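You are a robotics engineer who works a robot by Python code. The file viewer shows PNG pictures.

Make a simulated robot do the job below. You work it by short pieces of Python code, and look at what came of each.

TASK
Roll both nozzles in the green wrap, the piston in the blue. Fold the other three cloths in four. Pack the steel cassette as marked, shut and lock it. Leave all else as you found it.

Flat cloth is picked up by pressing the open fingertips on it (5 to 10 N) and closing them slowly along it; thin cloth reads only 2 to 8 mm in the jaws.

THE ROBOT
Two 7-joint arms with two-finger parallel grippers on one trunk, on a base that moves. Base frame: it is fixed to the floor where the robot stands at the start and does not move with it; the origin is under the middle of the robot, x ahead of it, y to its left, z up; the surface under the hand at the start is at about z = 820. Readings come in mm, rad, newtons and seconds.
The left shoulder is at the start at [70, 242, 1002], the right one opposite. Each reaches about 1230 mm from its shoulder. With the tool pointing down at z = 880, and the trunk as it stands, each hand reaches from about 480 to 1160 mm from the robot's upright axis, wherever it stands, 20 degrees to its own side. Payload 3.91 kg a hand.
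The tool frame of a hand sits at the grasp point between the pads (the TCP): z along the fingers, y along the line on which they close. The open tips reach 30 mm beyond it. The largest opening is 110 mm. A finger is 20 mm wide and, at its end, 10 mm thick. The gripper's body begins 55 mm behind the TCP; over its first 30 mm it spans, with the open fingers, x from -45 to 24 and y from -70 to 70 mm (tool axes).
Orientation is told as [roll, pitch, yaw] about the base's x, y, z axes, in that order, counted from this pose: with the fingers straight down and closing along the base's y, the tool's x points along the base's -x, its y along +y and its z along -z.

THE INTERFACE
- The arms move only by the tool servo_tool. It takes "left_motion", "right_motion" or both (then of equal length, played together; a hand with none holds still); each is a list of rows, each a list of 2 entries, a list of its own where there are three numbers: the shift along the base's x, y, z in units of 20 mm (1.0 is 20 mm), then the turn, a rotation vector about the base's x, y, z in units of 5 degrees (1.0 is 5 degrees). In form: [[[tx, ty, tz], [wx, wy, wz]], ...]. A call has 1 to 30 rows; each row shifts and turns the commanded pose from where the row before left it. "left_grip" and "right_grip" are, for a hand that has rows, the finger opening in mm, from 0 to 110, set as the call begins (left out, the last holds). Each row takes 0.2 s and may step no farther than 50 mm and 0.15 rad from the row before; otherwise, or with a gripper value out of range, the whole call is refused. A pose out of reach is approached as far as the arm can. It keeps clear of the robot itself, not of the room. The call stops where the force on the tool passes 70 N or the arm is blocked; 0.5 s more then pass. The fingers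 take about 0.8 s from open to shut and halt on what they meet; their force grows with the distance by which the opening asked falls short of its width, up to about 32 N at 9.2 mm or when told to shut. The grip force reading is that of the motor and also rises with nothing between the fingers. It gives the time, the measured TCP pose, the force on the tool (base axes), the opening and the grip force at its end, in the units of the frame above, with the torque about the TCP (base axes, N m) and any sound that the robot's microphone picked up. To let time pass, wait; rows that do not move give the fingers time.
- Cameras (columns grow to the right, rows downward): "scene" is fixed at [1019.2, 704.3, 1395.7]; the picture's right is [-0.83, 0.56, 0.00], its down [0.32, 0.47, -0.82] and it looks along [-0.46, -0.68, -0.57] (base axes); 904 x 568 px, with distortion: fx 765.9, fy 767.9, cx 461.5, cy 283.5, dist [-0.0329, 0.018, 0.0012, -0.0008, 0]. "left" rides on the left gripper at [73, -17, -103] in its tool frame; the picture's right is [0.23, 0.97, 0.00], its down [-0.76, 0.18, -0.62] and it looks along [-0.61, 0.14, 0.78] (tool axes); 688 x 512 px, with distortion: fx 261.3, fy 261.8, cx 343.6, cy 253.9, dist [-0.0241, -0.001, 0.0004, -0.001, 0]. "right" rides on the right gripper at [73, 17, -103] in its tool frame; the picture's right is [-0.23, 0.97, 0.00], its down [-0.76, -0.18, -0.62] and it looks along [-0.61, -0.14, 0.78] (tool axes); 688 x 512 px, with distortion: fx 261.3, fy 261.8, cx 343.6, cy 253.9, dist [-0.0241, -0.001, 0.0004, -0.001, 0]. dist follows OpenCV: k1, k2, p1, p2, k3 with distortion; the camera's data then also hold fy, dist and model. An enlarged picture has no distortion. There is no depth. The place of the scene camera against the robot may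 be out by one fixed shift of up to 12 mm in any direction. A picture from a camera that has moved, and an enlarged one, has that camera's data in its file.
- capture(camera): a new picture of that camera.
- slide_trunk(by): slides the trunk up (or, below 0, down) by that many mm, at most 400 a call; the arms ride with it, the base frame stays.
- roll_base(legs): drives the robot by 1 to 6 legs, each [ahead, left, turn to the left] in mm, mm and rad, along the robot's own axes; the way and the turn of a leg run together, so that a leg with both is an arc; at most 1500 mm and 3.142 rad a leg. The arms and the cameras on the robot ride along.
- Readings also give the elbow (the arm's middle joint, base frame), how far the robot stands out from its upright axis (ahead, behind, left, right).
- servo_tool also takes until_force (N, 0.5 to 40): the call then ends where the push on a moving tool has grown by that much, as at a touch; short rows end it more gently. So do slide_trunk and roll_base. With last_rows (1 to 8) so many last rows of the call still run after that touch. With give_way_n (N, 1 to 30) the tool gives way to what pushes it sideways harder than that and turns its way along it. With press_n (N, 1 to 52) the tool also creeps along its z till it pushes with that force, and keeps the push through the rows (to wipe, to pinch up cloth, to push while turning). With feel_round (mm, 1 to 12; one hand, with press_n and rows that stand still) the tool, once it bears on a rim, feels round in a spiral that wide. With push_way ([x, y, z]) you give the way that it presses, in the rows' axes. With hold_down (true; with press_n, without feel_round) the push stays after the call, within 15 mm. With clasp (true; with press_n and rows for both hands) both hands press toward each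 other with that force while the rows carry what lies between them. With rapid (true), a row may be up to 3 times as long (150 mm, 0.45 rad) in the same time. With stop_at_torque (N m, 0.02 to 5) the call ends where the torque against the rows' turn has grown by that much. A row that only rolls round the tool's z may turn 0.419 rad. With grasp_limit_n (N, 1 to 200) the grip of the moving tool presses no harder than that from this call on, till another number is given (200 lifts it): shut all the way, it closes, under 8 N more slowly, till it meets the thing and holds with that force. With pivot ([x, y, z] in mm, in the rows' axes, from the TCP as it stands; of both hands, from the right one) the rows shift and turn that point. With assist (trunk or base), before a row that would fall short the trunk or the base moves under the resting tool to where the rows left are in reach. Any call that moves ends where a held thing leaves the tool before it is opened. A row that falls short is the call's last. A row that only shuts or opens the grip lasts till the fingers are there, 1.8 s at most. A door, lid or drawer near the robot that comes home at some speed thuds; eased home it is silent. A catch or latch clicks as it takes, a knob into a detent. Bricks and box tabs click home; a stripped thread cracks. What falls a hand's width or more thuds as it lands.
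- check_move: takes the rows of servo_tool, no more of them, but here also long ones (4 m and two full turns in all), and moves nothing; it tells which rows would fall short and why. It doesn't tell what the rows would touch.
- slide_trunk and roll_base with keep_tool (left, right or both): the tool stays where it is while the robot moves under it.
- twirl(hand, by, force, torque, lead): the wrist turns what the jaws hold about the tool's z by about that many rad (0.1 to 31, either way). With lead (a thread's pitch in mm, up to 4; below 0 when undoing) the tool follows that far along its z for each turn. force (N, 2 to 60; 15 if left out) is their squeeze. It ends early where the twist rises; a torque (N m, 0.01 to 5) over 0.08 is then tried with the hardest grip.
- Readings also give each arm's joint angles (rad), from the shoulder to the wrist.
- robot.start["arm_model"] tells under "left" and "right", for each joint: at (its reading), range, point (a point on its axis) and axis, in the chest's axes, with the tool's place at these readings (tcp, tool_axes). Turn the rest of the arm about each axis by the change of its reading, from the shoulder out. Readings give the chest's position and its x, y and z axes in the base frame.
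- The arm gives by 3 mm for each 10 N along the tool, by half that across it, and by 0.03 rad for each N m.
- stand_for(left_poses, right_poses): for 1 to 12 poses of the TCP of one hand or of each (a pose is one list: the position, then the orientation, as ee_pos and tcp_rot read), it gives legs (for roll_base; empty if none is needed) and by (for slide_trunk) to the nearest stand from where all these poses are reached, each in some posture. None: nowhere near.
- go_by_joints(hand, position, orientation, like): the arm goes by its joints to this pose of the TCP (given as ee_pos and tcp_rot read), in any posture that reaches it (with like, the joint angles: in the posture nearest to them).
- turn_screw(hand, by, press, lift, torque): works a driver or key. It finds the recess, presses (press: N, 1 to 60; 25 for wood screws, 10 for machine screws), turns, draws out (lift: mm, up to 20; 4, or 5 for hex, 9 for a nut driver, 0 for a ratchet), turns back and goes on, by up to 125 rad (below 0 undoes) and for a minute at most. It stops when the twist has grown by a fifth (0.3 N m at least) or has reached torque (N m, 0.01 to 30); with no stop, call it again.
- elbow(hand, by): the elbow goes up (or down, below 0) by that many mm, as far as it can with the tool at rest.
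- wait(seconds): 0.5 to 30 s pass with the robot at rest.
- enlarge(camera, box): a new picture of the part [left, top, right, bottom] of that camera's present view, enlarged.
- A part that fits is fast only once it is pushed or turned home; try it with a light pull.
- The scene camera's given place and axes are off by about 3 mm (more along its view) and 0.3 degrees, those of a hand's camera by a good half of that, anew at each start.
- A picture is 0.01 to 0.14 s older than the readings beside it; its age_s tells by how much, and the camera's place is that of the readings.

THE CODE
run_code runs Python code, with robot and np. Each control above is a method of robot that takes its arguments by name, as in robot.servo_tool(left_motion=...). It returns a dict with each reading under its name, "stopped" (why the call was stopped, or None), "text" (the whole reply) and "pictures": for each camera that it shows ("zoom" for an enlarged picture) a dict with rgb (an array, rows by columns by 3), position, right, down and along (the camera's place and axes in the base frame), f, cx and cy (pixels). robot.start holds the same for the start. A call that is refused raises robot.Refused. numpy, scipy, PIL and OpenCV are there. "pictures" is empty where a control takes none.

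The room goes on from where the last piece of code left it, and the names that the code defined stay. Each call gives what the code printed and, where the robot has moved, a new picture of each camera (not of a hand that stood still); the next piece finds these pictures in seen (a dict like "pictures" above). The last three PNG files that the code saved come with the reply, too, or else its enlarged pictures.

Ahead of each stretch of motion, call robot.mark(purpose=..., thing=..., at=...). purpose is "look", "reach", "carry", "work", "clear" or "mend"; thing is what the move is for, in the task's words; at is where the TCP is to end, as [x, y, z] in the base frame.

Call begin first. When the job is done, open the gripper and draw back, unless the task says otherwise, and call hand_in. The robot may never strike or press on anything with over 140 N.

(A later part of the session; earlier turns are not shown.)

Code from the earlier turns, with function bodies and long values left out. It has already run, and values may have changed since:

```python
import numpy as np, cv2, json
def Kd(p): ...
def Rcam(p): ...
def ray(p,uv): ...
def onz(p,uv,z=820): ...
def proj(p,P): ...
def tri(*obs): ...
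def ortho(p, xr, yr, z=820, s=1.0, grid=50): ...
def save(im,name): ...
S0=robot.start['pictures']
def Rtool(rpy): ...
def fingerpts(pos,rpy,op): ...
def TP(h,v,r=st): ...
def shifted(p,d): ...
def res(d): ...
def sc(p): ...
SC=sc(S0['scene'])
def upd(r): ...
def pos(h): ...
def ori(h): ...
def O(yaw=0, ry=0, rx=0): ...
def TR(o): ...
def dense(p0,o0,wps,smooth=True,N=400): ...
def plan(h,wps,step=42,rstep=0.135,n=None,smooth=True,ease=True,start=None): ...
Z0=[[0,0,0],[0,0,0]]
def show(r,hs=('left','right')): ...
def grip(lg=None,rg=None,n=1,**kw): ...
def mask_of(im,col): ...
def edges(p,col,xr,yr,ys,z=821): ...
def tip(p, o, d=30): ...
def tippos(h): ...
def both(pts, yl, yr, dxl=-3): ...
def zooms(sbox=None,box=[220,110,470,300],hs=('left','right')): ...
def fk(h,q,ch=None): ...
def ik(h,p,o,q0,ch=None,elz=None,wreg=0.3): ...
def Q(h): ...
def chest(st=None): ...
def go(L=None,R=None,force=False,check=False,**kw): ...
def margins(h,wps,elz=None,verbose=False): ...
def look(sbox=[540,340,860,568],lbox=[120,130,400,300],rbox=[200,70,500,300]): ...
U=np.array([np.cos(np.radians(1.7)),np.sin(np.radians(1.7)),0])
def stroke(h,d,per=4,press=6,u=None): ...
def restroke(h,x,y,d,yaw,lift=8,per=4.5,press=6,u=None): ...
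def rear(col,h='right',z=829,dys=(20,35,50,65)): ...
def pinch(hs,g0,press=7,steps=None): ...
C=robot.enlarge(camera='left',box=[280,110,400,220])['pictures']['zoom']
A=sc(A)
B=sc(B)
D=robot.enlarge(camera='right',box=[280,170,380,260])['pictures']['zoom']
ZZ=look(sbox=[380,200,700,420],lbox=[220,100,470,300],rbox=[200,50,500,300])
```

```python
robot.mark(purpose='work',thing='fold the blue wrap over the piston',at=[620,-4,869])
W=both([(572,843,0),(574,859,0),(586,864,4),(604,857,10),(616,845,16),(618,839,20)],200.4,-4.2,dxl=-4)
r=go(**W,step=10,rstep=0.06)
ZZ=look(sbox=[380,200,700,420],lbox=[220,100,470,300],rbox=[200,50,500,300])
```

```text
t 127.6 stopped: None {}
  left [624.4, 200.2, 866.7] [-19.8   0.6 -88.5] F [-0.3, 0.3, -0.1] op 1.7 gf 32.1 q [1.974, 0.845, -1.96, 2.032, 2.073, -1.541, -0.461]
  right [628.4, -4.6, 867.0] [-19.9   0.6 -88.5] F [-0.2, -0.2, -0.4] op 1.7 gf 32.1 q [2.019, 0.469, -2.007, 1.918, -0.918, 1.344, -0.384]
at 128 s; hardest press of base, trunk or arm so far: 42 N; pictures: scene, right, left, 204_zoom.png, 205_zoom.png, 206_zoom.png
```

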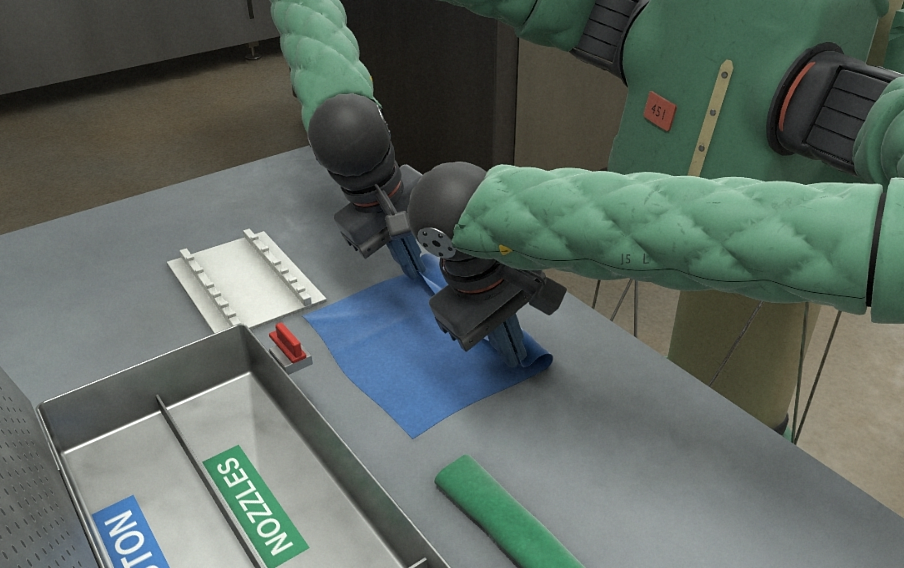

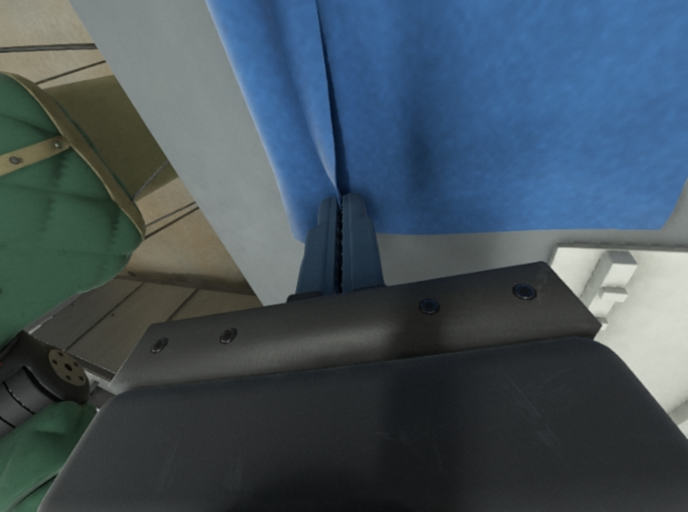

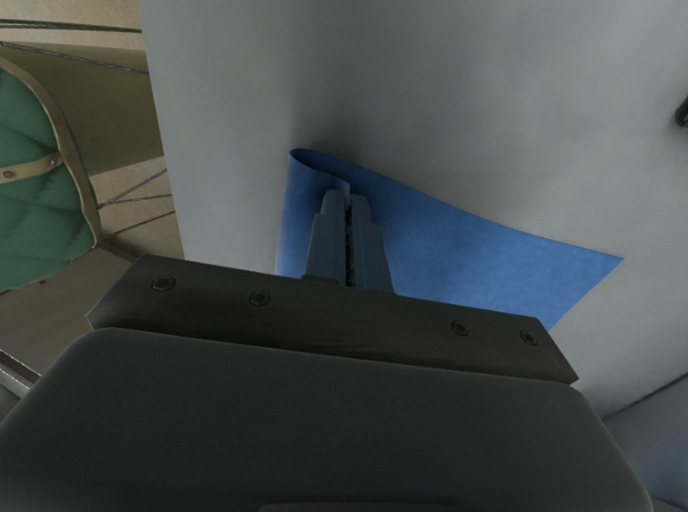

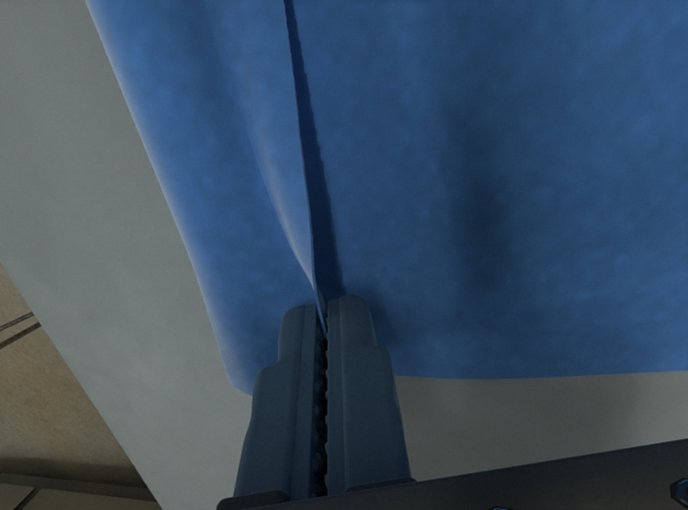

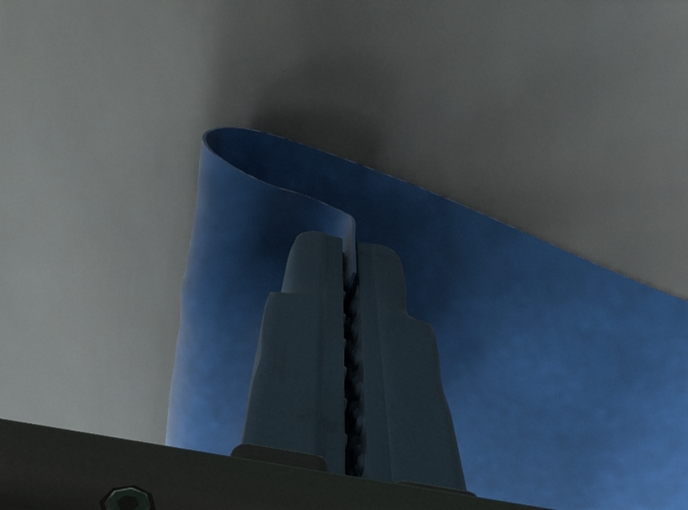

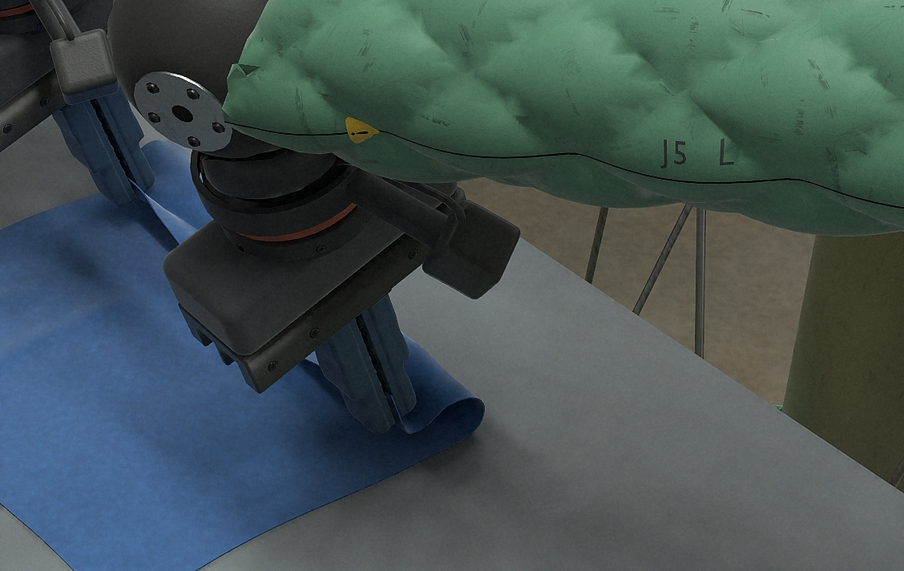

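```python
robot.mark(purpose='clear',thing='edge of the blue wrap',at=[630,-4,895])
r=grip(lg=28,rg=28,n=2)
robot.mark(purpose='reach',thing='piston in the blue wrap',at=[567,100,890])
Lp=[tip([622,204,868],O(-88.3,14)),([630,260,915],O(-90,4,-12)),([660,305,890],O(-92,0,-26))]
Rp=[tip([625,-4,868],O(-88.3,14)),([600,45,905],O(-88.3,5)),([568,100,893],O(-88.3))]
r=go(L=Lp,R=Rp,step=30)
x=rear('blue',z=834)
ZZ=look(sbox=[340,200,660,420],lbox=[140,100,470,300],rbox=[200,50,500,300])
```

```text
t 129.2 stopped: None {}
  left [624.0, 200.0, 866.8] [-19.8   0.5 -88.5] F [0.1, 0.4, 0.2] op 27.7 gf 0.1 q [1.972, 0.846, -1.96, 2.032, 2.073, -1.539, -0.461]
  right [628.8, -4.5, 866.7] [-19.9   0.5 -88.5] F [-0.2, -0.4, -0.1] op 27.7 gf 0.2 q [2.019, 0.468, -2.007, 1.916, -0.92, 1.346, -0.384]
t 131.8 stopped: None {}
  left [659.4, 305.5, 890.5] [  0.7 -25.8 -91.9] F [0.0, 0.3, -0.2] op 27.7 gf 0.0 q [1.93, 1.196, -1.859, 2.056, 2.016, -1.222, -0.819]
  right [567.1, 99.6, 893.3] [ -0.1   0.2 -88.4] F [-0.4, -0.4, -0.2] op 27.7 gf 0.0 q [2.164, 0.29, -1.986, 2.059, -1.141, 1.133, -0.044]
rear [(120, 579.0), (135, 578.5), (150, 578.0), (165, 577.5)] far [737.0, 737.0, 737.0, 737.0]
at 132 s; hardest press of base, trunk or arm so far: 42 N; pictures: scene, right, left, 212_zoom.png, 213_zoom.png, 214_zoom.png
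```

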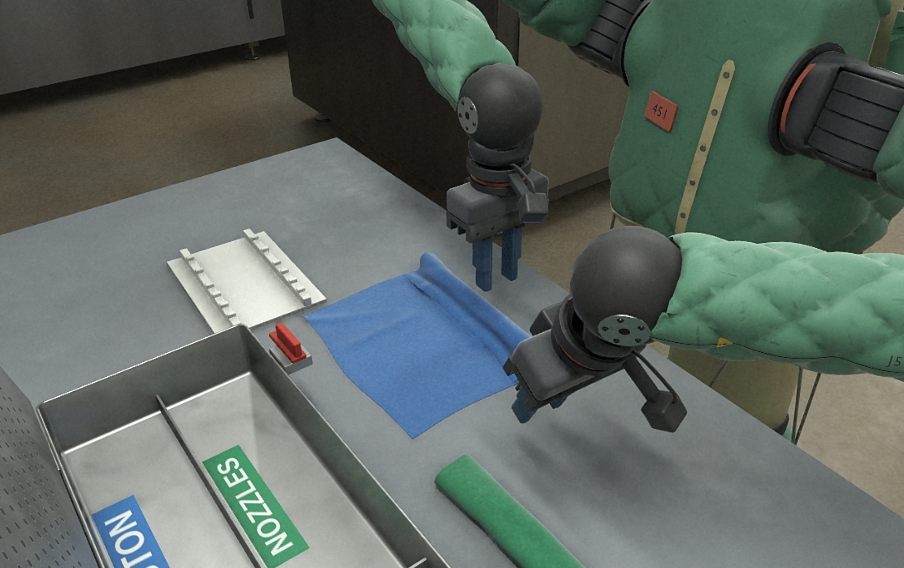

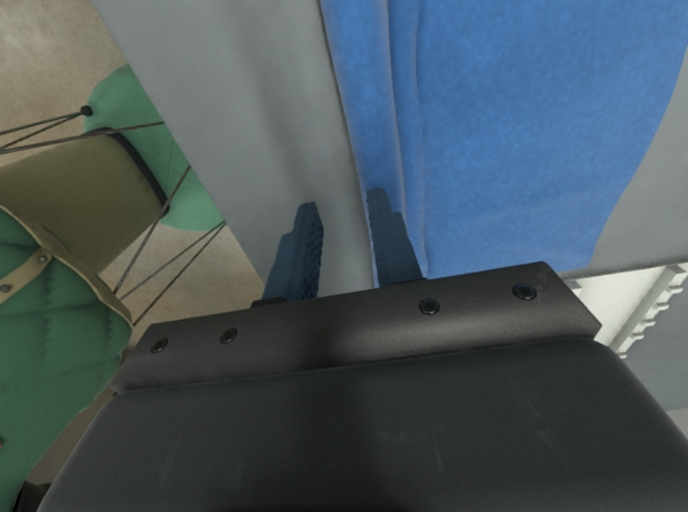

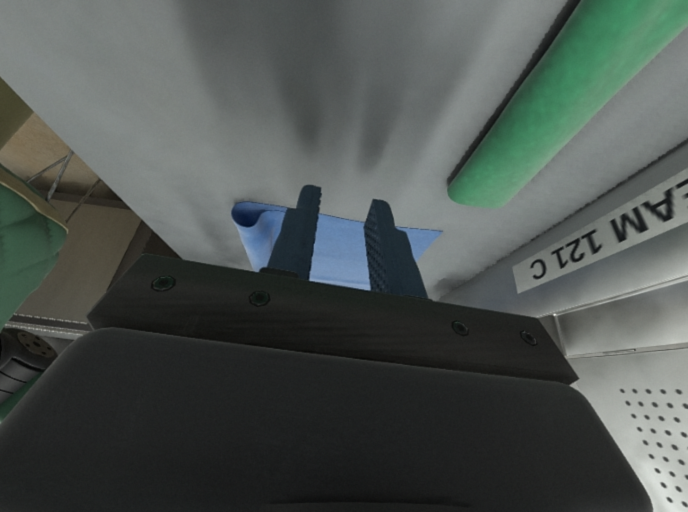

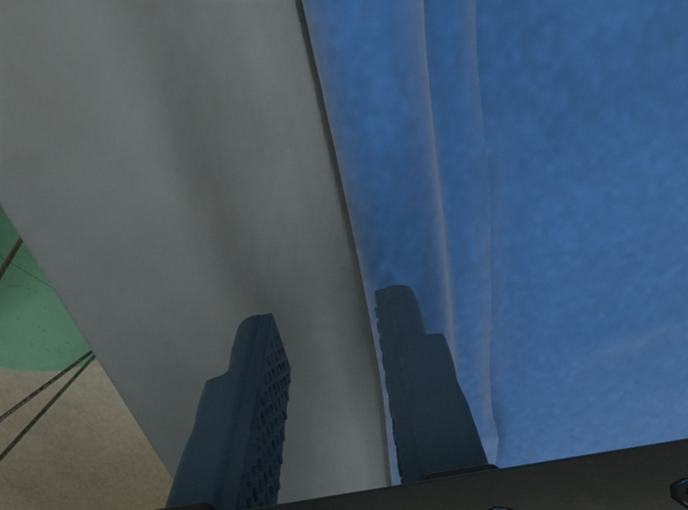

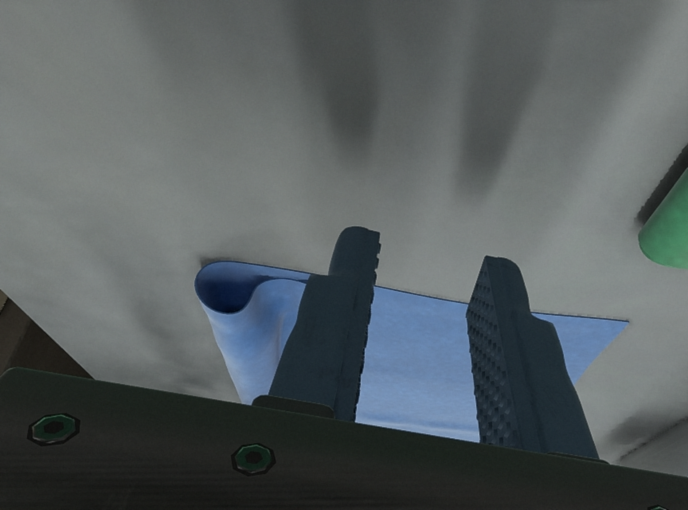

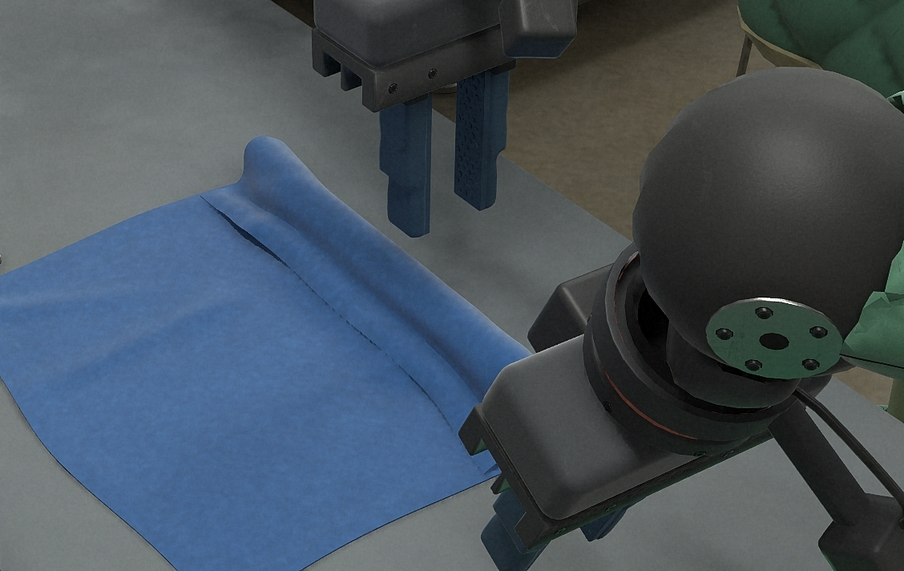

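```python
def drop(s,R,g):
    s=abs(s);a=g/2;b=a+7
    if s<a: return R-np.sqrt(R*R-(a-s)**2)
    if s>b: return (R+3)-np.sqrt((R+3)**2-(s-b)**2)
    return 0.
def rollstroke(h,xc,y,R,ztop,s0=18,s1=-18,g=12,press=6,per=5,first=False):
    o=O(-88.3);p=pos(h);x=xc-s0
    wp=[([x,y,ztop+30+2],o)] if first else [([p[0]-2,p[1],ztop+30+9],o),([x+4,y,ztop+30+10],o),([x,y,ztop+30+2],o)]
    go(R=wp,rg=g,step=15 if not first else 7,quiet=True)
    r=upd(robot.servo_tool(right_motion=[Z0]*3,press_n=press));show(r,[h])
    n=int(np.ceil(2*(s0-s1)/per));ss=np.linspace(s0,s1,n+1)
    rows=[[((U*2*(ss[i]-ss[i+1])+np.array([0,0,0.7*(drop(ss[i],R,g)-drop(ss[i+1],R,g))]))/20).tolist(),[0,0,0]] for i in range(n)]
    r=upd(robot.servo_tool(right_motion=rows,press_n=press));show(r,[h]);return r
robot.mark(purpose='work',thing='roll the piston in the blue wrap',at=[647,102,877])
r=rollstroke('right',593.5,100,14,847.5,first=True,per=4)
x=rear('blue',z=834)
ZZ=look(sbox=[340,200,660,420],lbox=[140,100,470,300],rbox=[200,50,500,300])
```

```text
t 134.1 stopped: None {}
  right [575.1, 100.7, 876.8] [  0.4  -0.1 -87.9] F [-0.1, -0.9, 8.3] op 11.8 gf 0.0 q [2.143, 0.278, -2.002, 2.049, -1.173, 1.122, -0.047]
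t 138.1 stopped: None {}
  right [648.1, 102.1, 877.5] [  0.   -0.2 -87.9] F [0.6, 0.2, 5.1] op 11.6 gf 0.0 q [2.087, 0.279, -2.002, 1.897, -1.164, 1.18, -0.178]
rear [(122, 616.0), (137, 615.5), (152, 615.5), (167, 615.0)] far [772.5, 770.5, 768.5, 766.5]
at 138 s; hardest press of base, trunk or arm so far: 42 N; pictures: scene, right, 221_zoom.png, 222_zoom.png, 223_zoom.png
```

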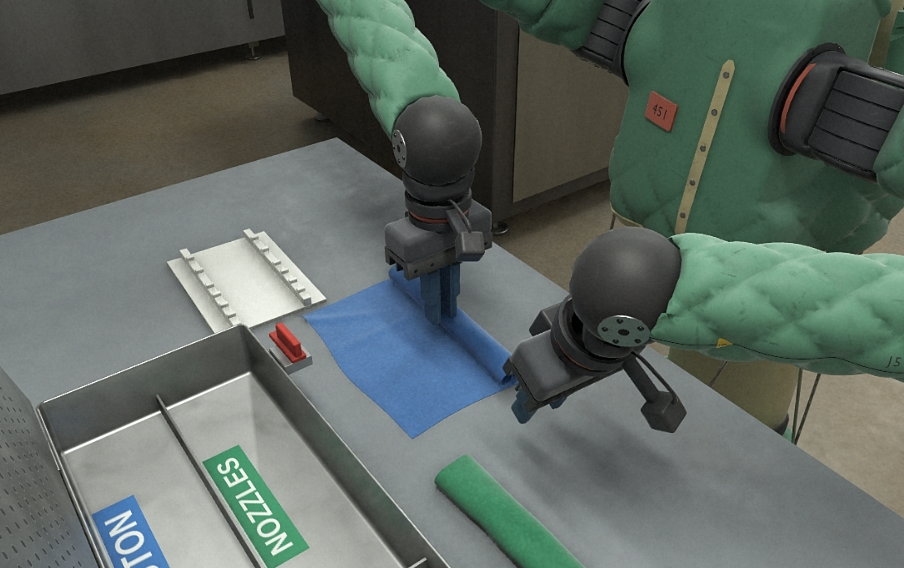

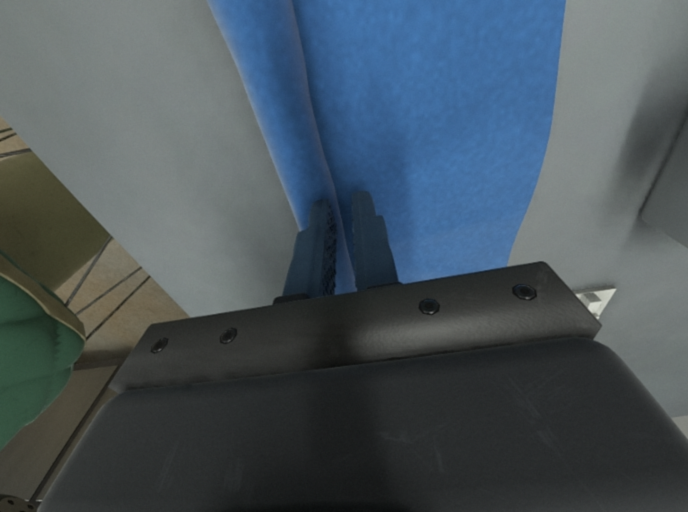

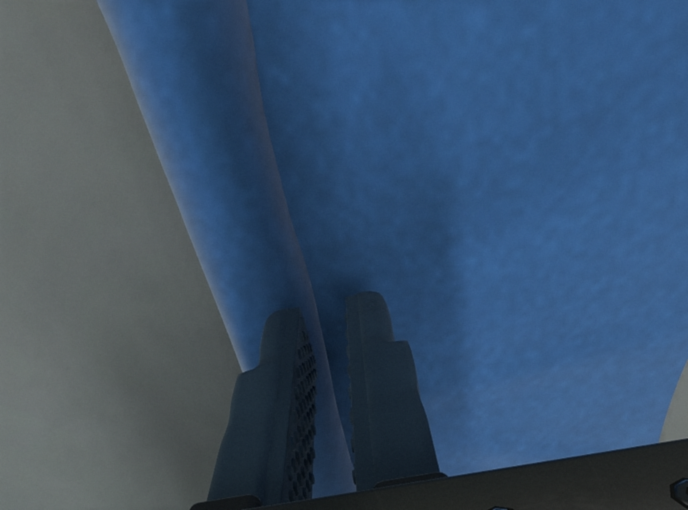

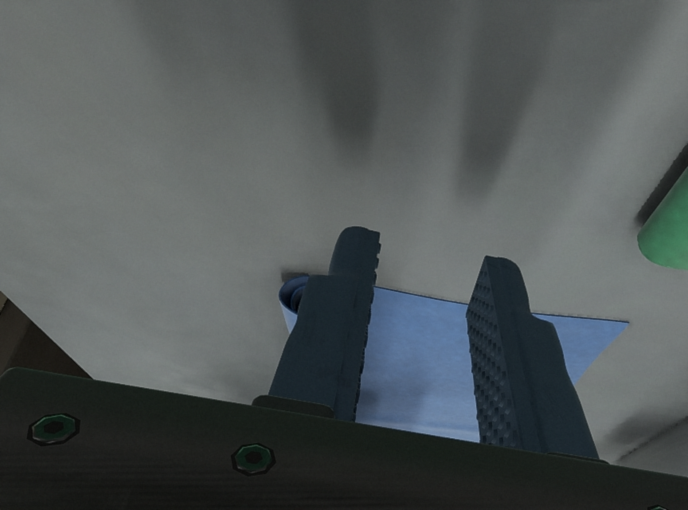

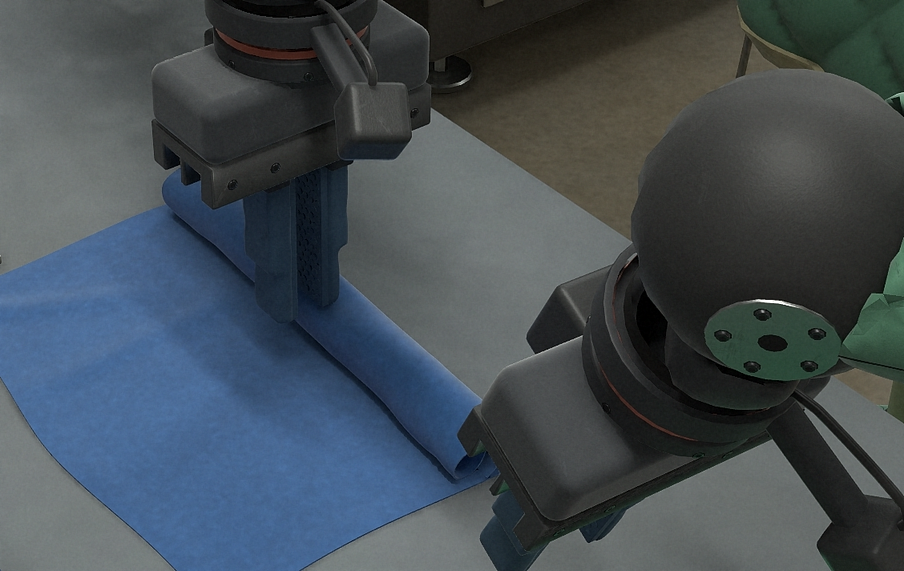

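```python
print('latch top R',tri((SC,(277,323)),(S0['left'],(15,320))),'latch top L',tri((SC,(298,347)),(S0['left'],(50,327))))
for i in range(2):
    zt=pos('right')[2]-30+1
    robot.mark(purpose='work',thing='roll the piston in the blue wrap',at=[x+15+54,103,878])
    r=rollstroke('right',x+14.8+0.3*i,101+i,15,zt,s0=17.5,s1=-17.5)
    x=rear('blue',z=834)
ZZ=look(sbox=[280,220,600,440],lbox=[240,120,470,290],rbox=[200,50,500,300])
```

```text
latch top R (array([836.23850909,  93.26814669, 914.54648498]), [0.4898401433899871, 0.4898401433900092]) latch top L (array([834.35528793, 139.66970679, 916.50537932]), [2.2447005220756076, 2.244700522075665])
t 140.5 stopped: None {}
  right [613.6, 101.0, 872.3] [  0.2   0.2 -88.4] F [0.1, -0.1, 0.1] op 11.8 gf 0.1 q [2.1, 0.286, -1.995, 1.974, -1.185, 1.154, -0.099]
t 143.7 stopped: None {}
  right [683.3, 102.4, 856.3] [  0.1   0.2 -88.5] F [-1.4, -0.2, 1.5] op 11.5 gf 0.1 q [2.033, 0.274, -2.005, 1.827, -1.197, 1.187, -0.213]
rear [(122, 702.0), (137, 700.0), (152, 700.5), (167, 701.0)] far [838.5, 837.5, 835.5, 834.5]
t 146.1 stopped: None {}
  right [699.2, 101.4, 853.5] [  0.1   0.1 -88.4] F [-0.7, 0.2, 0.6] op 11.6 gf 0.0 q [2.018, 0.272, -2.002, 1.792, -1.201, 1.199, -0.241]
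t 149.4 stopped: None {}
  right [768.0, 103.4, 849.9] [ -0.1   0.  -88.5] F [-7.5, -2.0, 7.5] op 10.6 gf 0.0 q [1.962, 0.243, -1.993, 1.62, -1.194, 1.248, -0.363]
rear [(123, 788.0), (138, 784.5), (153, 784.5), (168, 784.0)] far [850.0, 850.0, 848.5, 847.5]
at 149 s; hardest press of base, trunk or arm so far: 42 N; pictures: scene, right, 235_zoom.png, 236_zoom.png, 237_zoom.png
```

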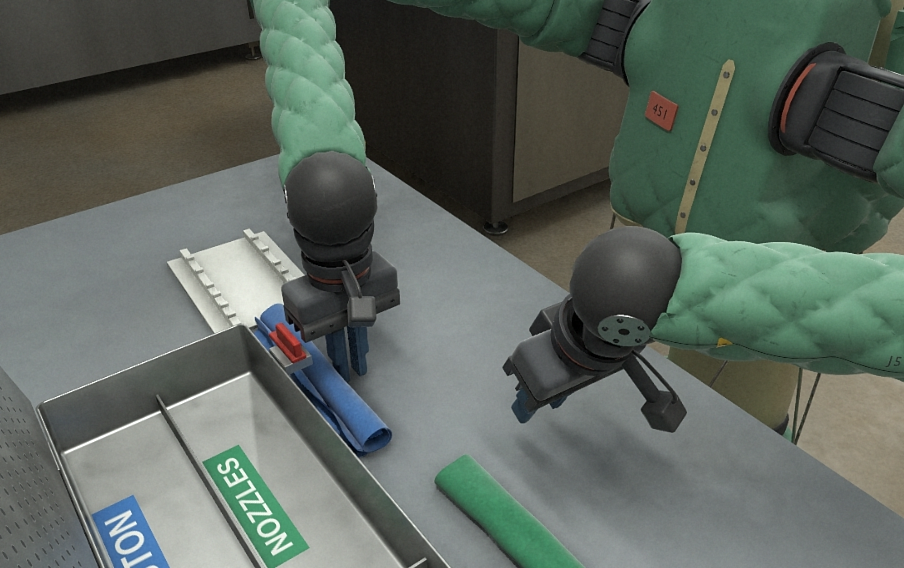

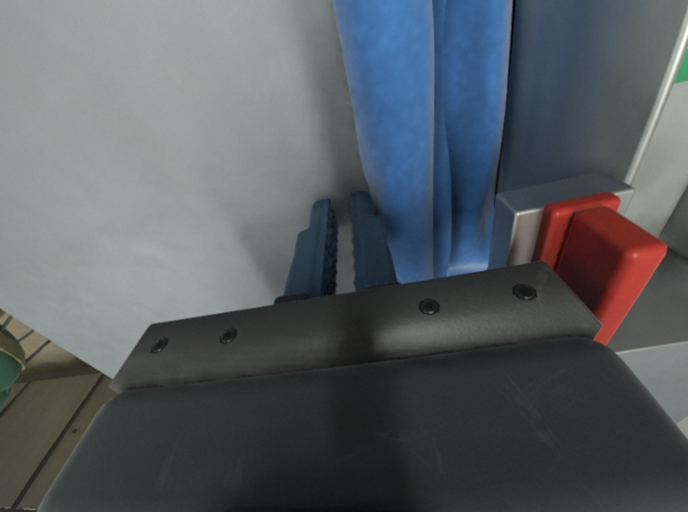

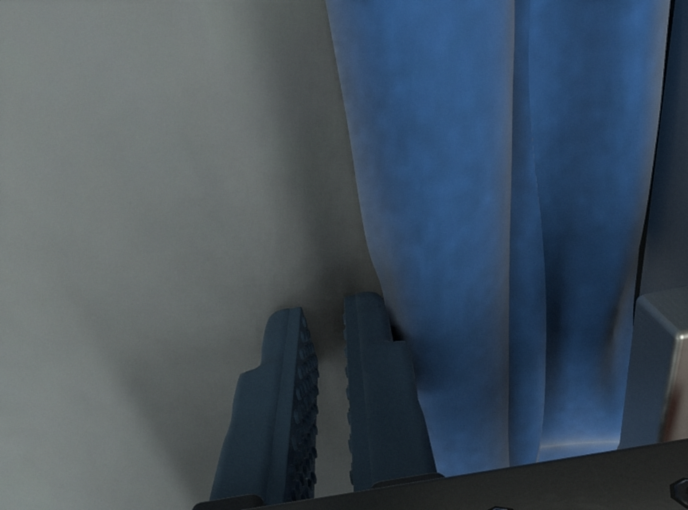

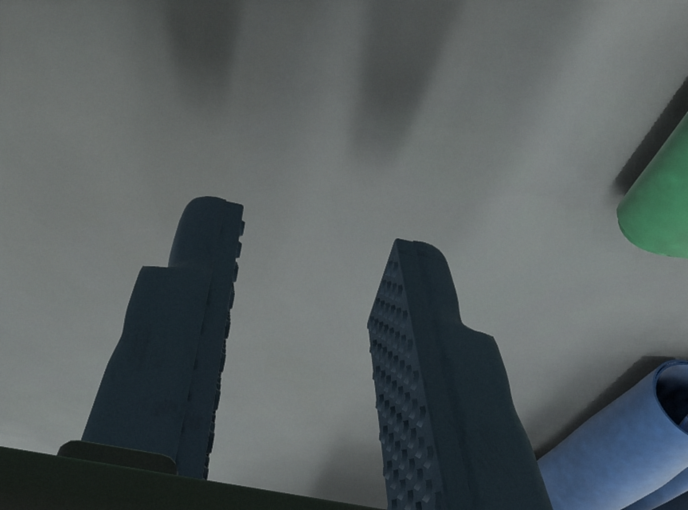

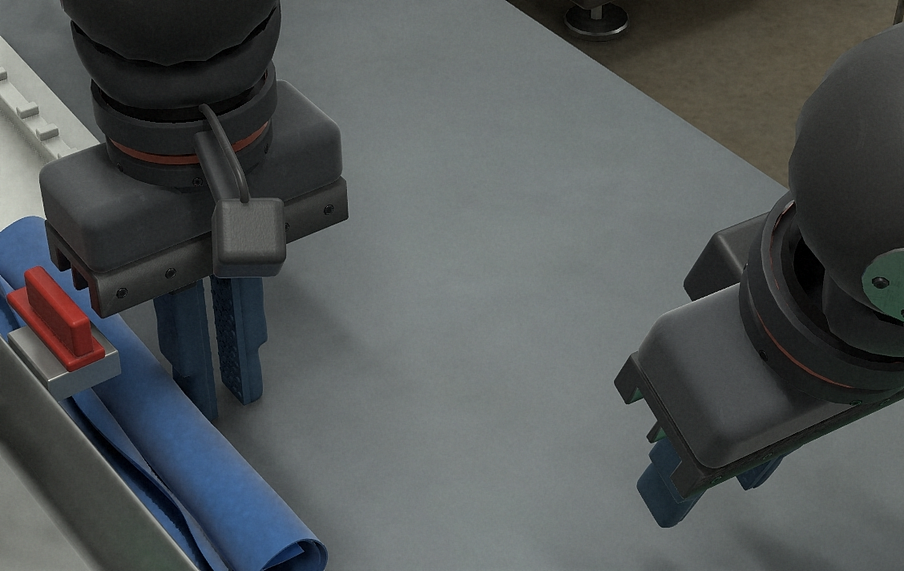

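```python
A=robot.enlarge(camera='left',box=[420,180,560,290])['pictures']['zoom']
B=sc(robot.enlarge(camera='scene',box=[230,290,420,470])['pictures']['zoom'])
save(ortho(seen['right'],(740,900),(0,230),z=834,s=4,grid=20),'o2.png')
save(A['rgb'],'a.png');save(B['rgb'],'b.png')
```

```text
at 149 s; hardest press of base, trunk or arm so far: 42 N; pictures: o2.png, a.png, b.png
```

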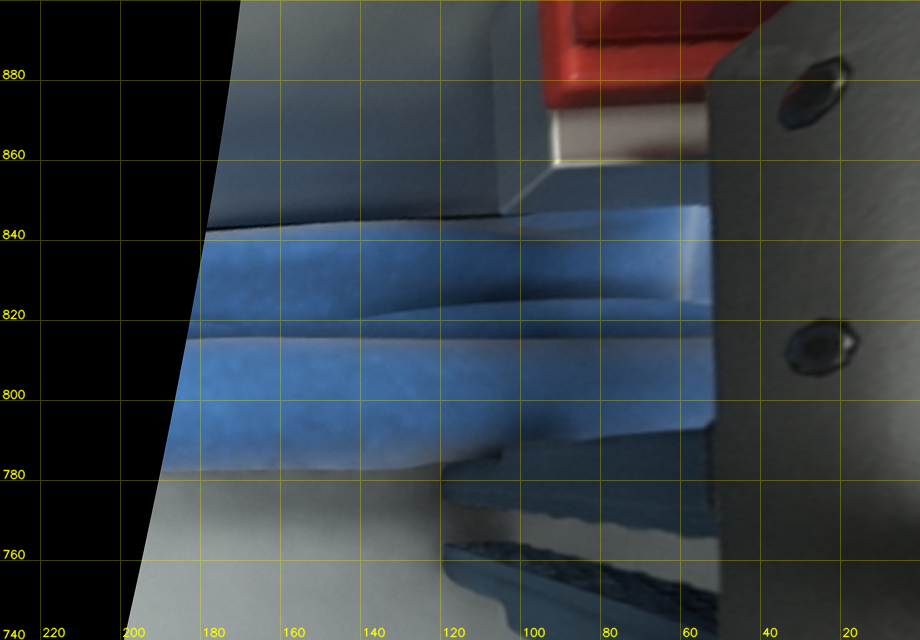

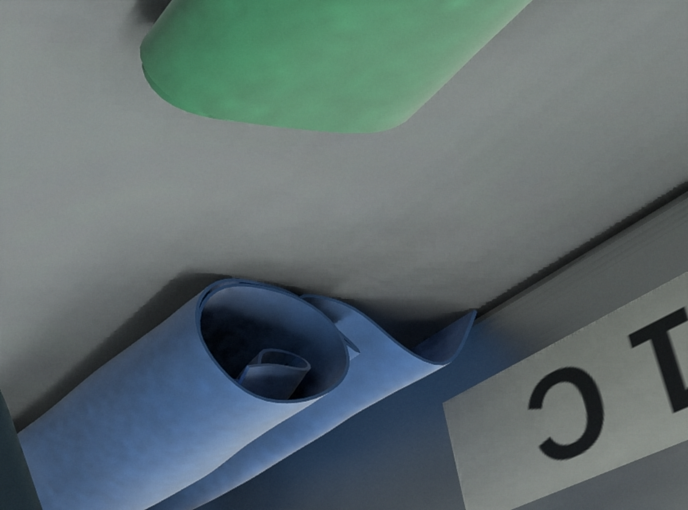

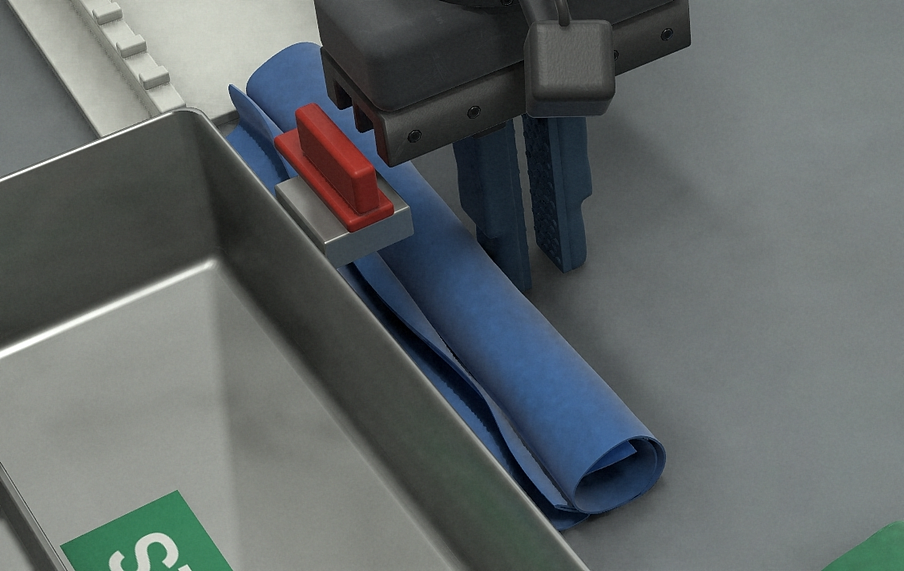

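```python
for n,u,z in [('plate far',(275,139),894),('plate near a',(394,208),894),('plate near b',(350,229),894),('h far',(305,104),915),('h near',(367,172),915),('bracket',(412,207),888),('bracket',(327,247),888),('bracket',(277,185),888)]: print(n,onz(B,u,z).round(1))
robot.mark(purpose='mend',thing='blue roll',at=[800,54,861])
o=O(-88.3)
r=go(R=[([762,102,858],o)],step=8,quiet=True)
r=go(R=[([760,92,888],o),([780,56,896],o),([797,54,886],o)],rg=38,step=20)
r=go(R=[([799,54,872],o),([800.5,54,861],o)],step=4,until_force=5)
ZZ=look(sbox=[200,260,420,470],lbox=[420,180,560,290],rbox=[200,50,500,300])
```

```text
plate far [842.3  80.2 894. ]
plate near a [824.9 133.6 894. ]
plate near b [840.4 135.3 894. ]
h far [835.3  95.3 915. ]
h near [833.  137.7 915. ]
bracket [817.5 129.4 888. ]
bracket [847.5 132.3 888. ]
bracket [848.7  95.2 888. ]
t 151.8 stopped: None {}
  right [797.6, 54.1, 885.8] [ -0.1   0.  -88.4] F [0.0, 0.1, -0.1] op 37.7 gf 0.0 q [1.988, 0.314, -1.983, 1.597, -1.173, 1.302, -0.452]
t 153.8 stopped: None {}
  right [800.3, 54.2, 860.9] [ -0.1  -0.1 -88.4] F [-0.2, 0.5, -0.3] op 37.7 gf 0.0 q [1.962, 0.311, -1.993, 1.595, -1.197, 1.279, -0.447]
at 154 s; hardest press of base, trunk or arm so far: 42 N; pictures: scene, right, 247_zoom.png, 248_zoom.png, 249_zoom.png
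```

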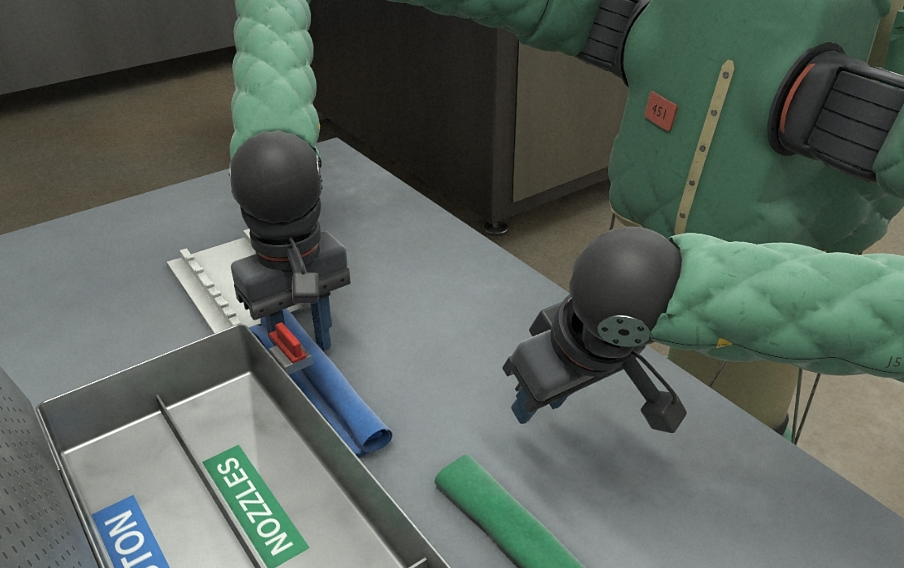

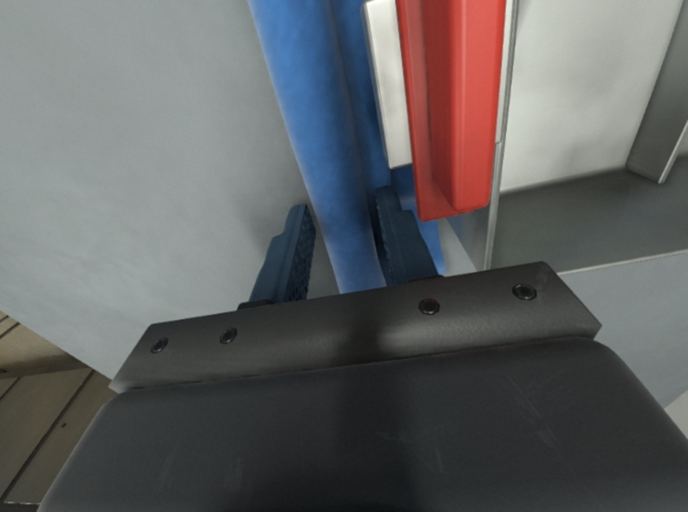

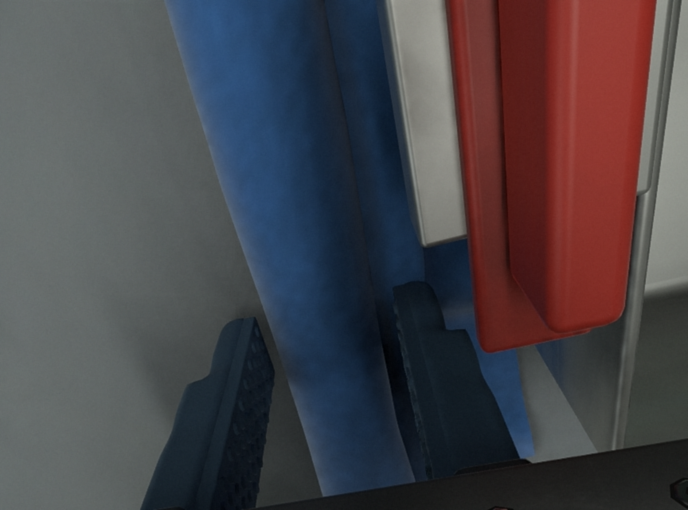

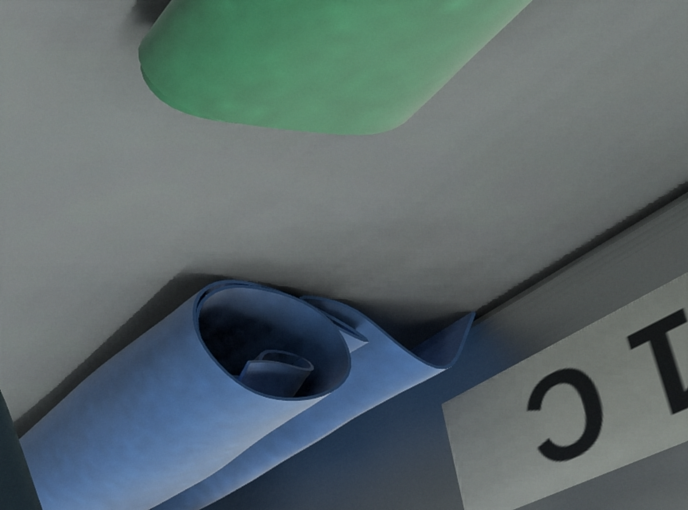

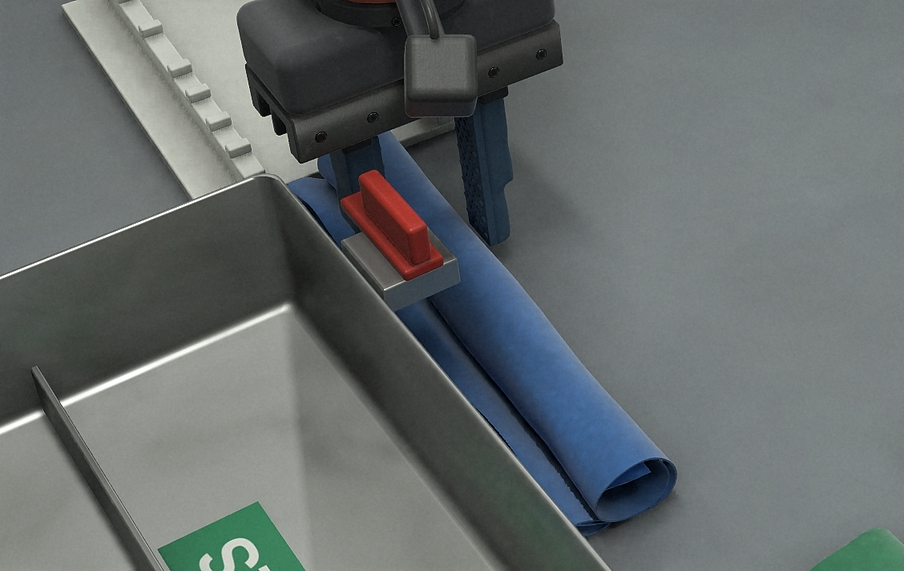

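```python
r=go(R=[([800.5,54,859],o)],step=4,quiet=True)
r=grip(rg=0,n=1,grasp_limit_n=20)
robot.mark(purpose='mend',thing='blue roll',at=[640,50,860])
r=go(R=[([780,53.5,860],o),([640,49.5,860],o)],step=14)
ZZ=look(sbox=[280,220,600,440],lbox=[240,120,520,290],rbox=[200,0,620,300])
```

```text
t 155.4 stopped: None {}
  right [800.6, 54.0, 858.8] [  0.3  -0.2 -88. ] F [-0.5, -0.4, -0.2] op 27.7 gf 19.0 q [1.96, 0.311, -1.995, 1.597, -1.206, 1.276, -0.45]
t 158.4 stopped: None {}
  right [639.3, 48.9, 859.1] [  0.    0.  -88.7] F [0.6, -0.1, -1.2] op 27.7 gf 19.0 q [2.054, 0.386, -2.0, 1.984, -1.239, 1.192, -0.154]
at 158 s; hardest press of base, trunk or arm so far: 42 N; pictures: scene, right, 256_zoom.png, 257_zoom.png, 258_zoom.png
```

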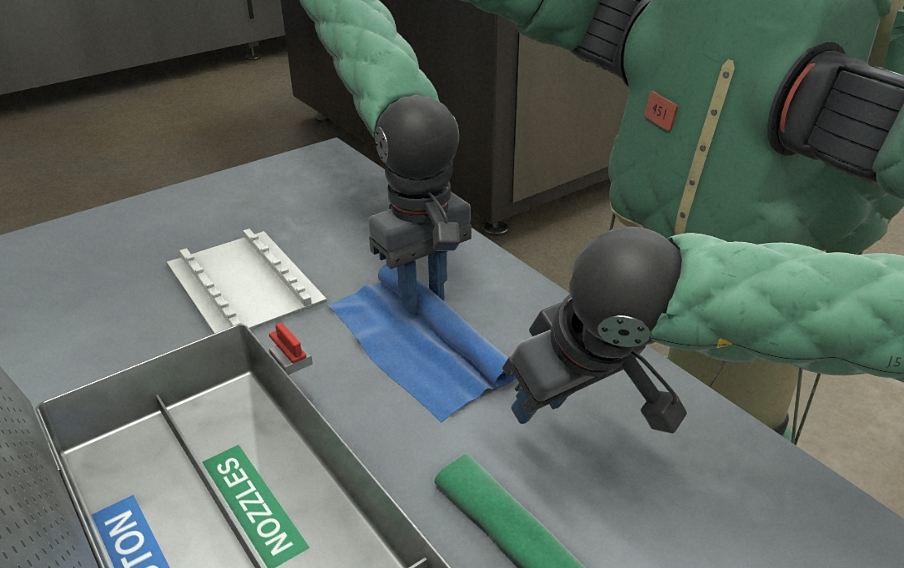

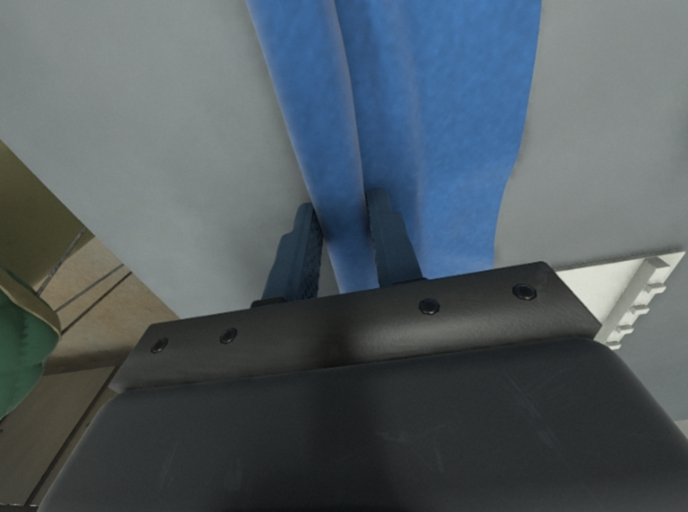

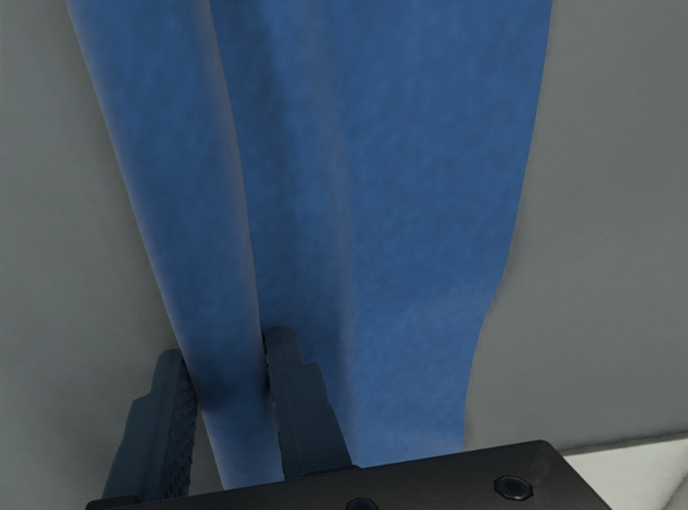

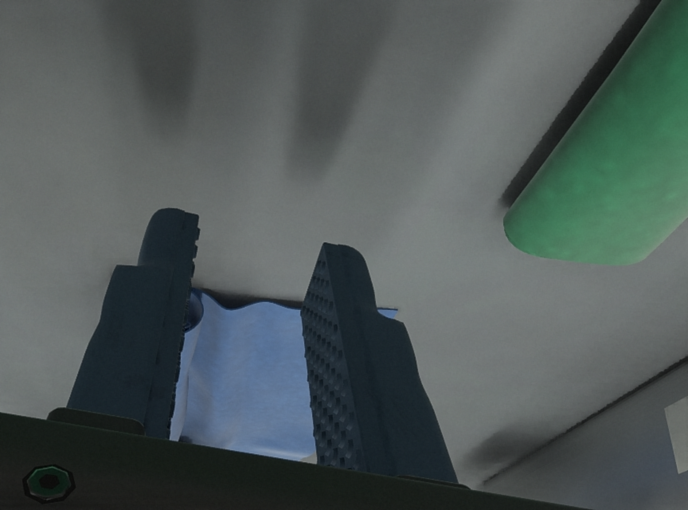

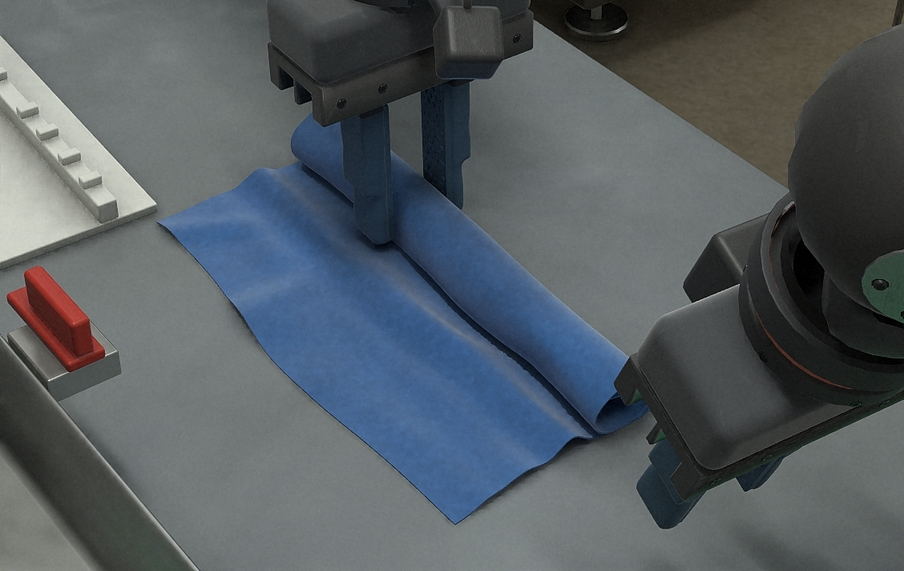

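```python
robot.mark(purpose='work',thing='roll the piston in the blue wrap',at=[625,97,880])
r=go(R=[([639.3,49,859.5],o)],rg=37,grasp_limit_n=200,n=2,quiet=True)
r=go(R=[([638,50,886],o),([630,70,893],o)],step=16,quiet=True)
r=go(R=[([625,97,890],o)],rg=14,step=16)
def stroke2(R=15,s0=14,s1=-18,g=14,press=6,per=5,zt=848.5):
    x=rear('blue',z=834,dys=(15,30,45,60));xc=x+R+0.3;y=pos('right')[1]
    go(R=[([xc-s0,y,zt+32],o)],step=7,quiet=True)
    r=upd(robot.servo_tool(right_motion=[Z0]*2,press_n=press));show(r,['right'])
    if r['right_ee_pos'][2]<zt+30-3.5 or r['right_wrist_force'][2]<2.5: raise RuntimeError('missed top')
    n=int(np.ceil(2*(s0-s1)/per));ss=np.linspace(s0,s1,n+1)
    rows=[[((U*2*(ss[i]-ss[i+1])+np.array([0,0,0.7*(drop(ss[i],R,g)-drop(ss[i+1],R,g))]))/20).tolist(),[0,0,0]] for i in range(n)]
    r=upd(robot.servo_tool(right_motion=rows,press_n=press));show(r,['right']);return xc+s0-s1
robot.mark(purpose='work',thing='roll the piston in the blue wrap',at=[690,99,878])
xc=stroke2();print(xc)
x=rear('blue',z=834)
ZZ=look(sbox=[280,220,600,440],lbox=[240,120,520,290],rbox=[200,0,620,300])
```

```text
t 161.5 stopped: None {}
  right [625.6, 97.2, 889.4] [  0.1   0.3 -88.3] F [-0.7, 0.1, -0.1] op 13.7 gf 0.0 q [2.073, 0.312, -1.948, 1.951, -1.19, 1.213, -0.122]
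rear [(112, 624.5), (127, 624.5), (142, 624.5), (157, 624.5)] far [736.5, 735.0, 733.0, 731.0]
t 162.9 stopped: None {}
  right [625.8, 97.5, 878.3] [  0.2  -0.4 -88.2] F [-0.1, -0.1, 2.9] op 13.7 gf 0.0 q [2.073, 0.3, -1.967, 1.95, -1.199, 1.204, -0.117]
t 165.9 stopped: None {}
  right [688.8, 99.3, 877.4] [  0.   -0.3 -88.2] F [-0.1, -1.2, 6.6] op 13.7 gf 0.1 q [2.028, 0.29, -1.962, 1.81, -1.194, 1.246, -0.23]
671.8
rear [(119, 655.0), (134, 654.5), (149, 654.5), (164, 654.5)] far [738.5, 737.0, 735.0, 733.0]
at 166 s; hardest press of base, trunk or arm so far: 42 N; pictures: scene, right, 272_zoom.png, 273_zoom.png, 274_zoom.png
```

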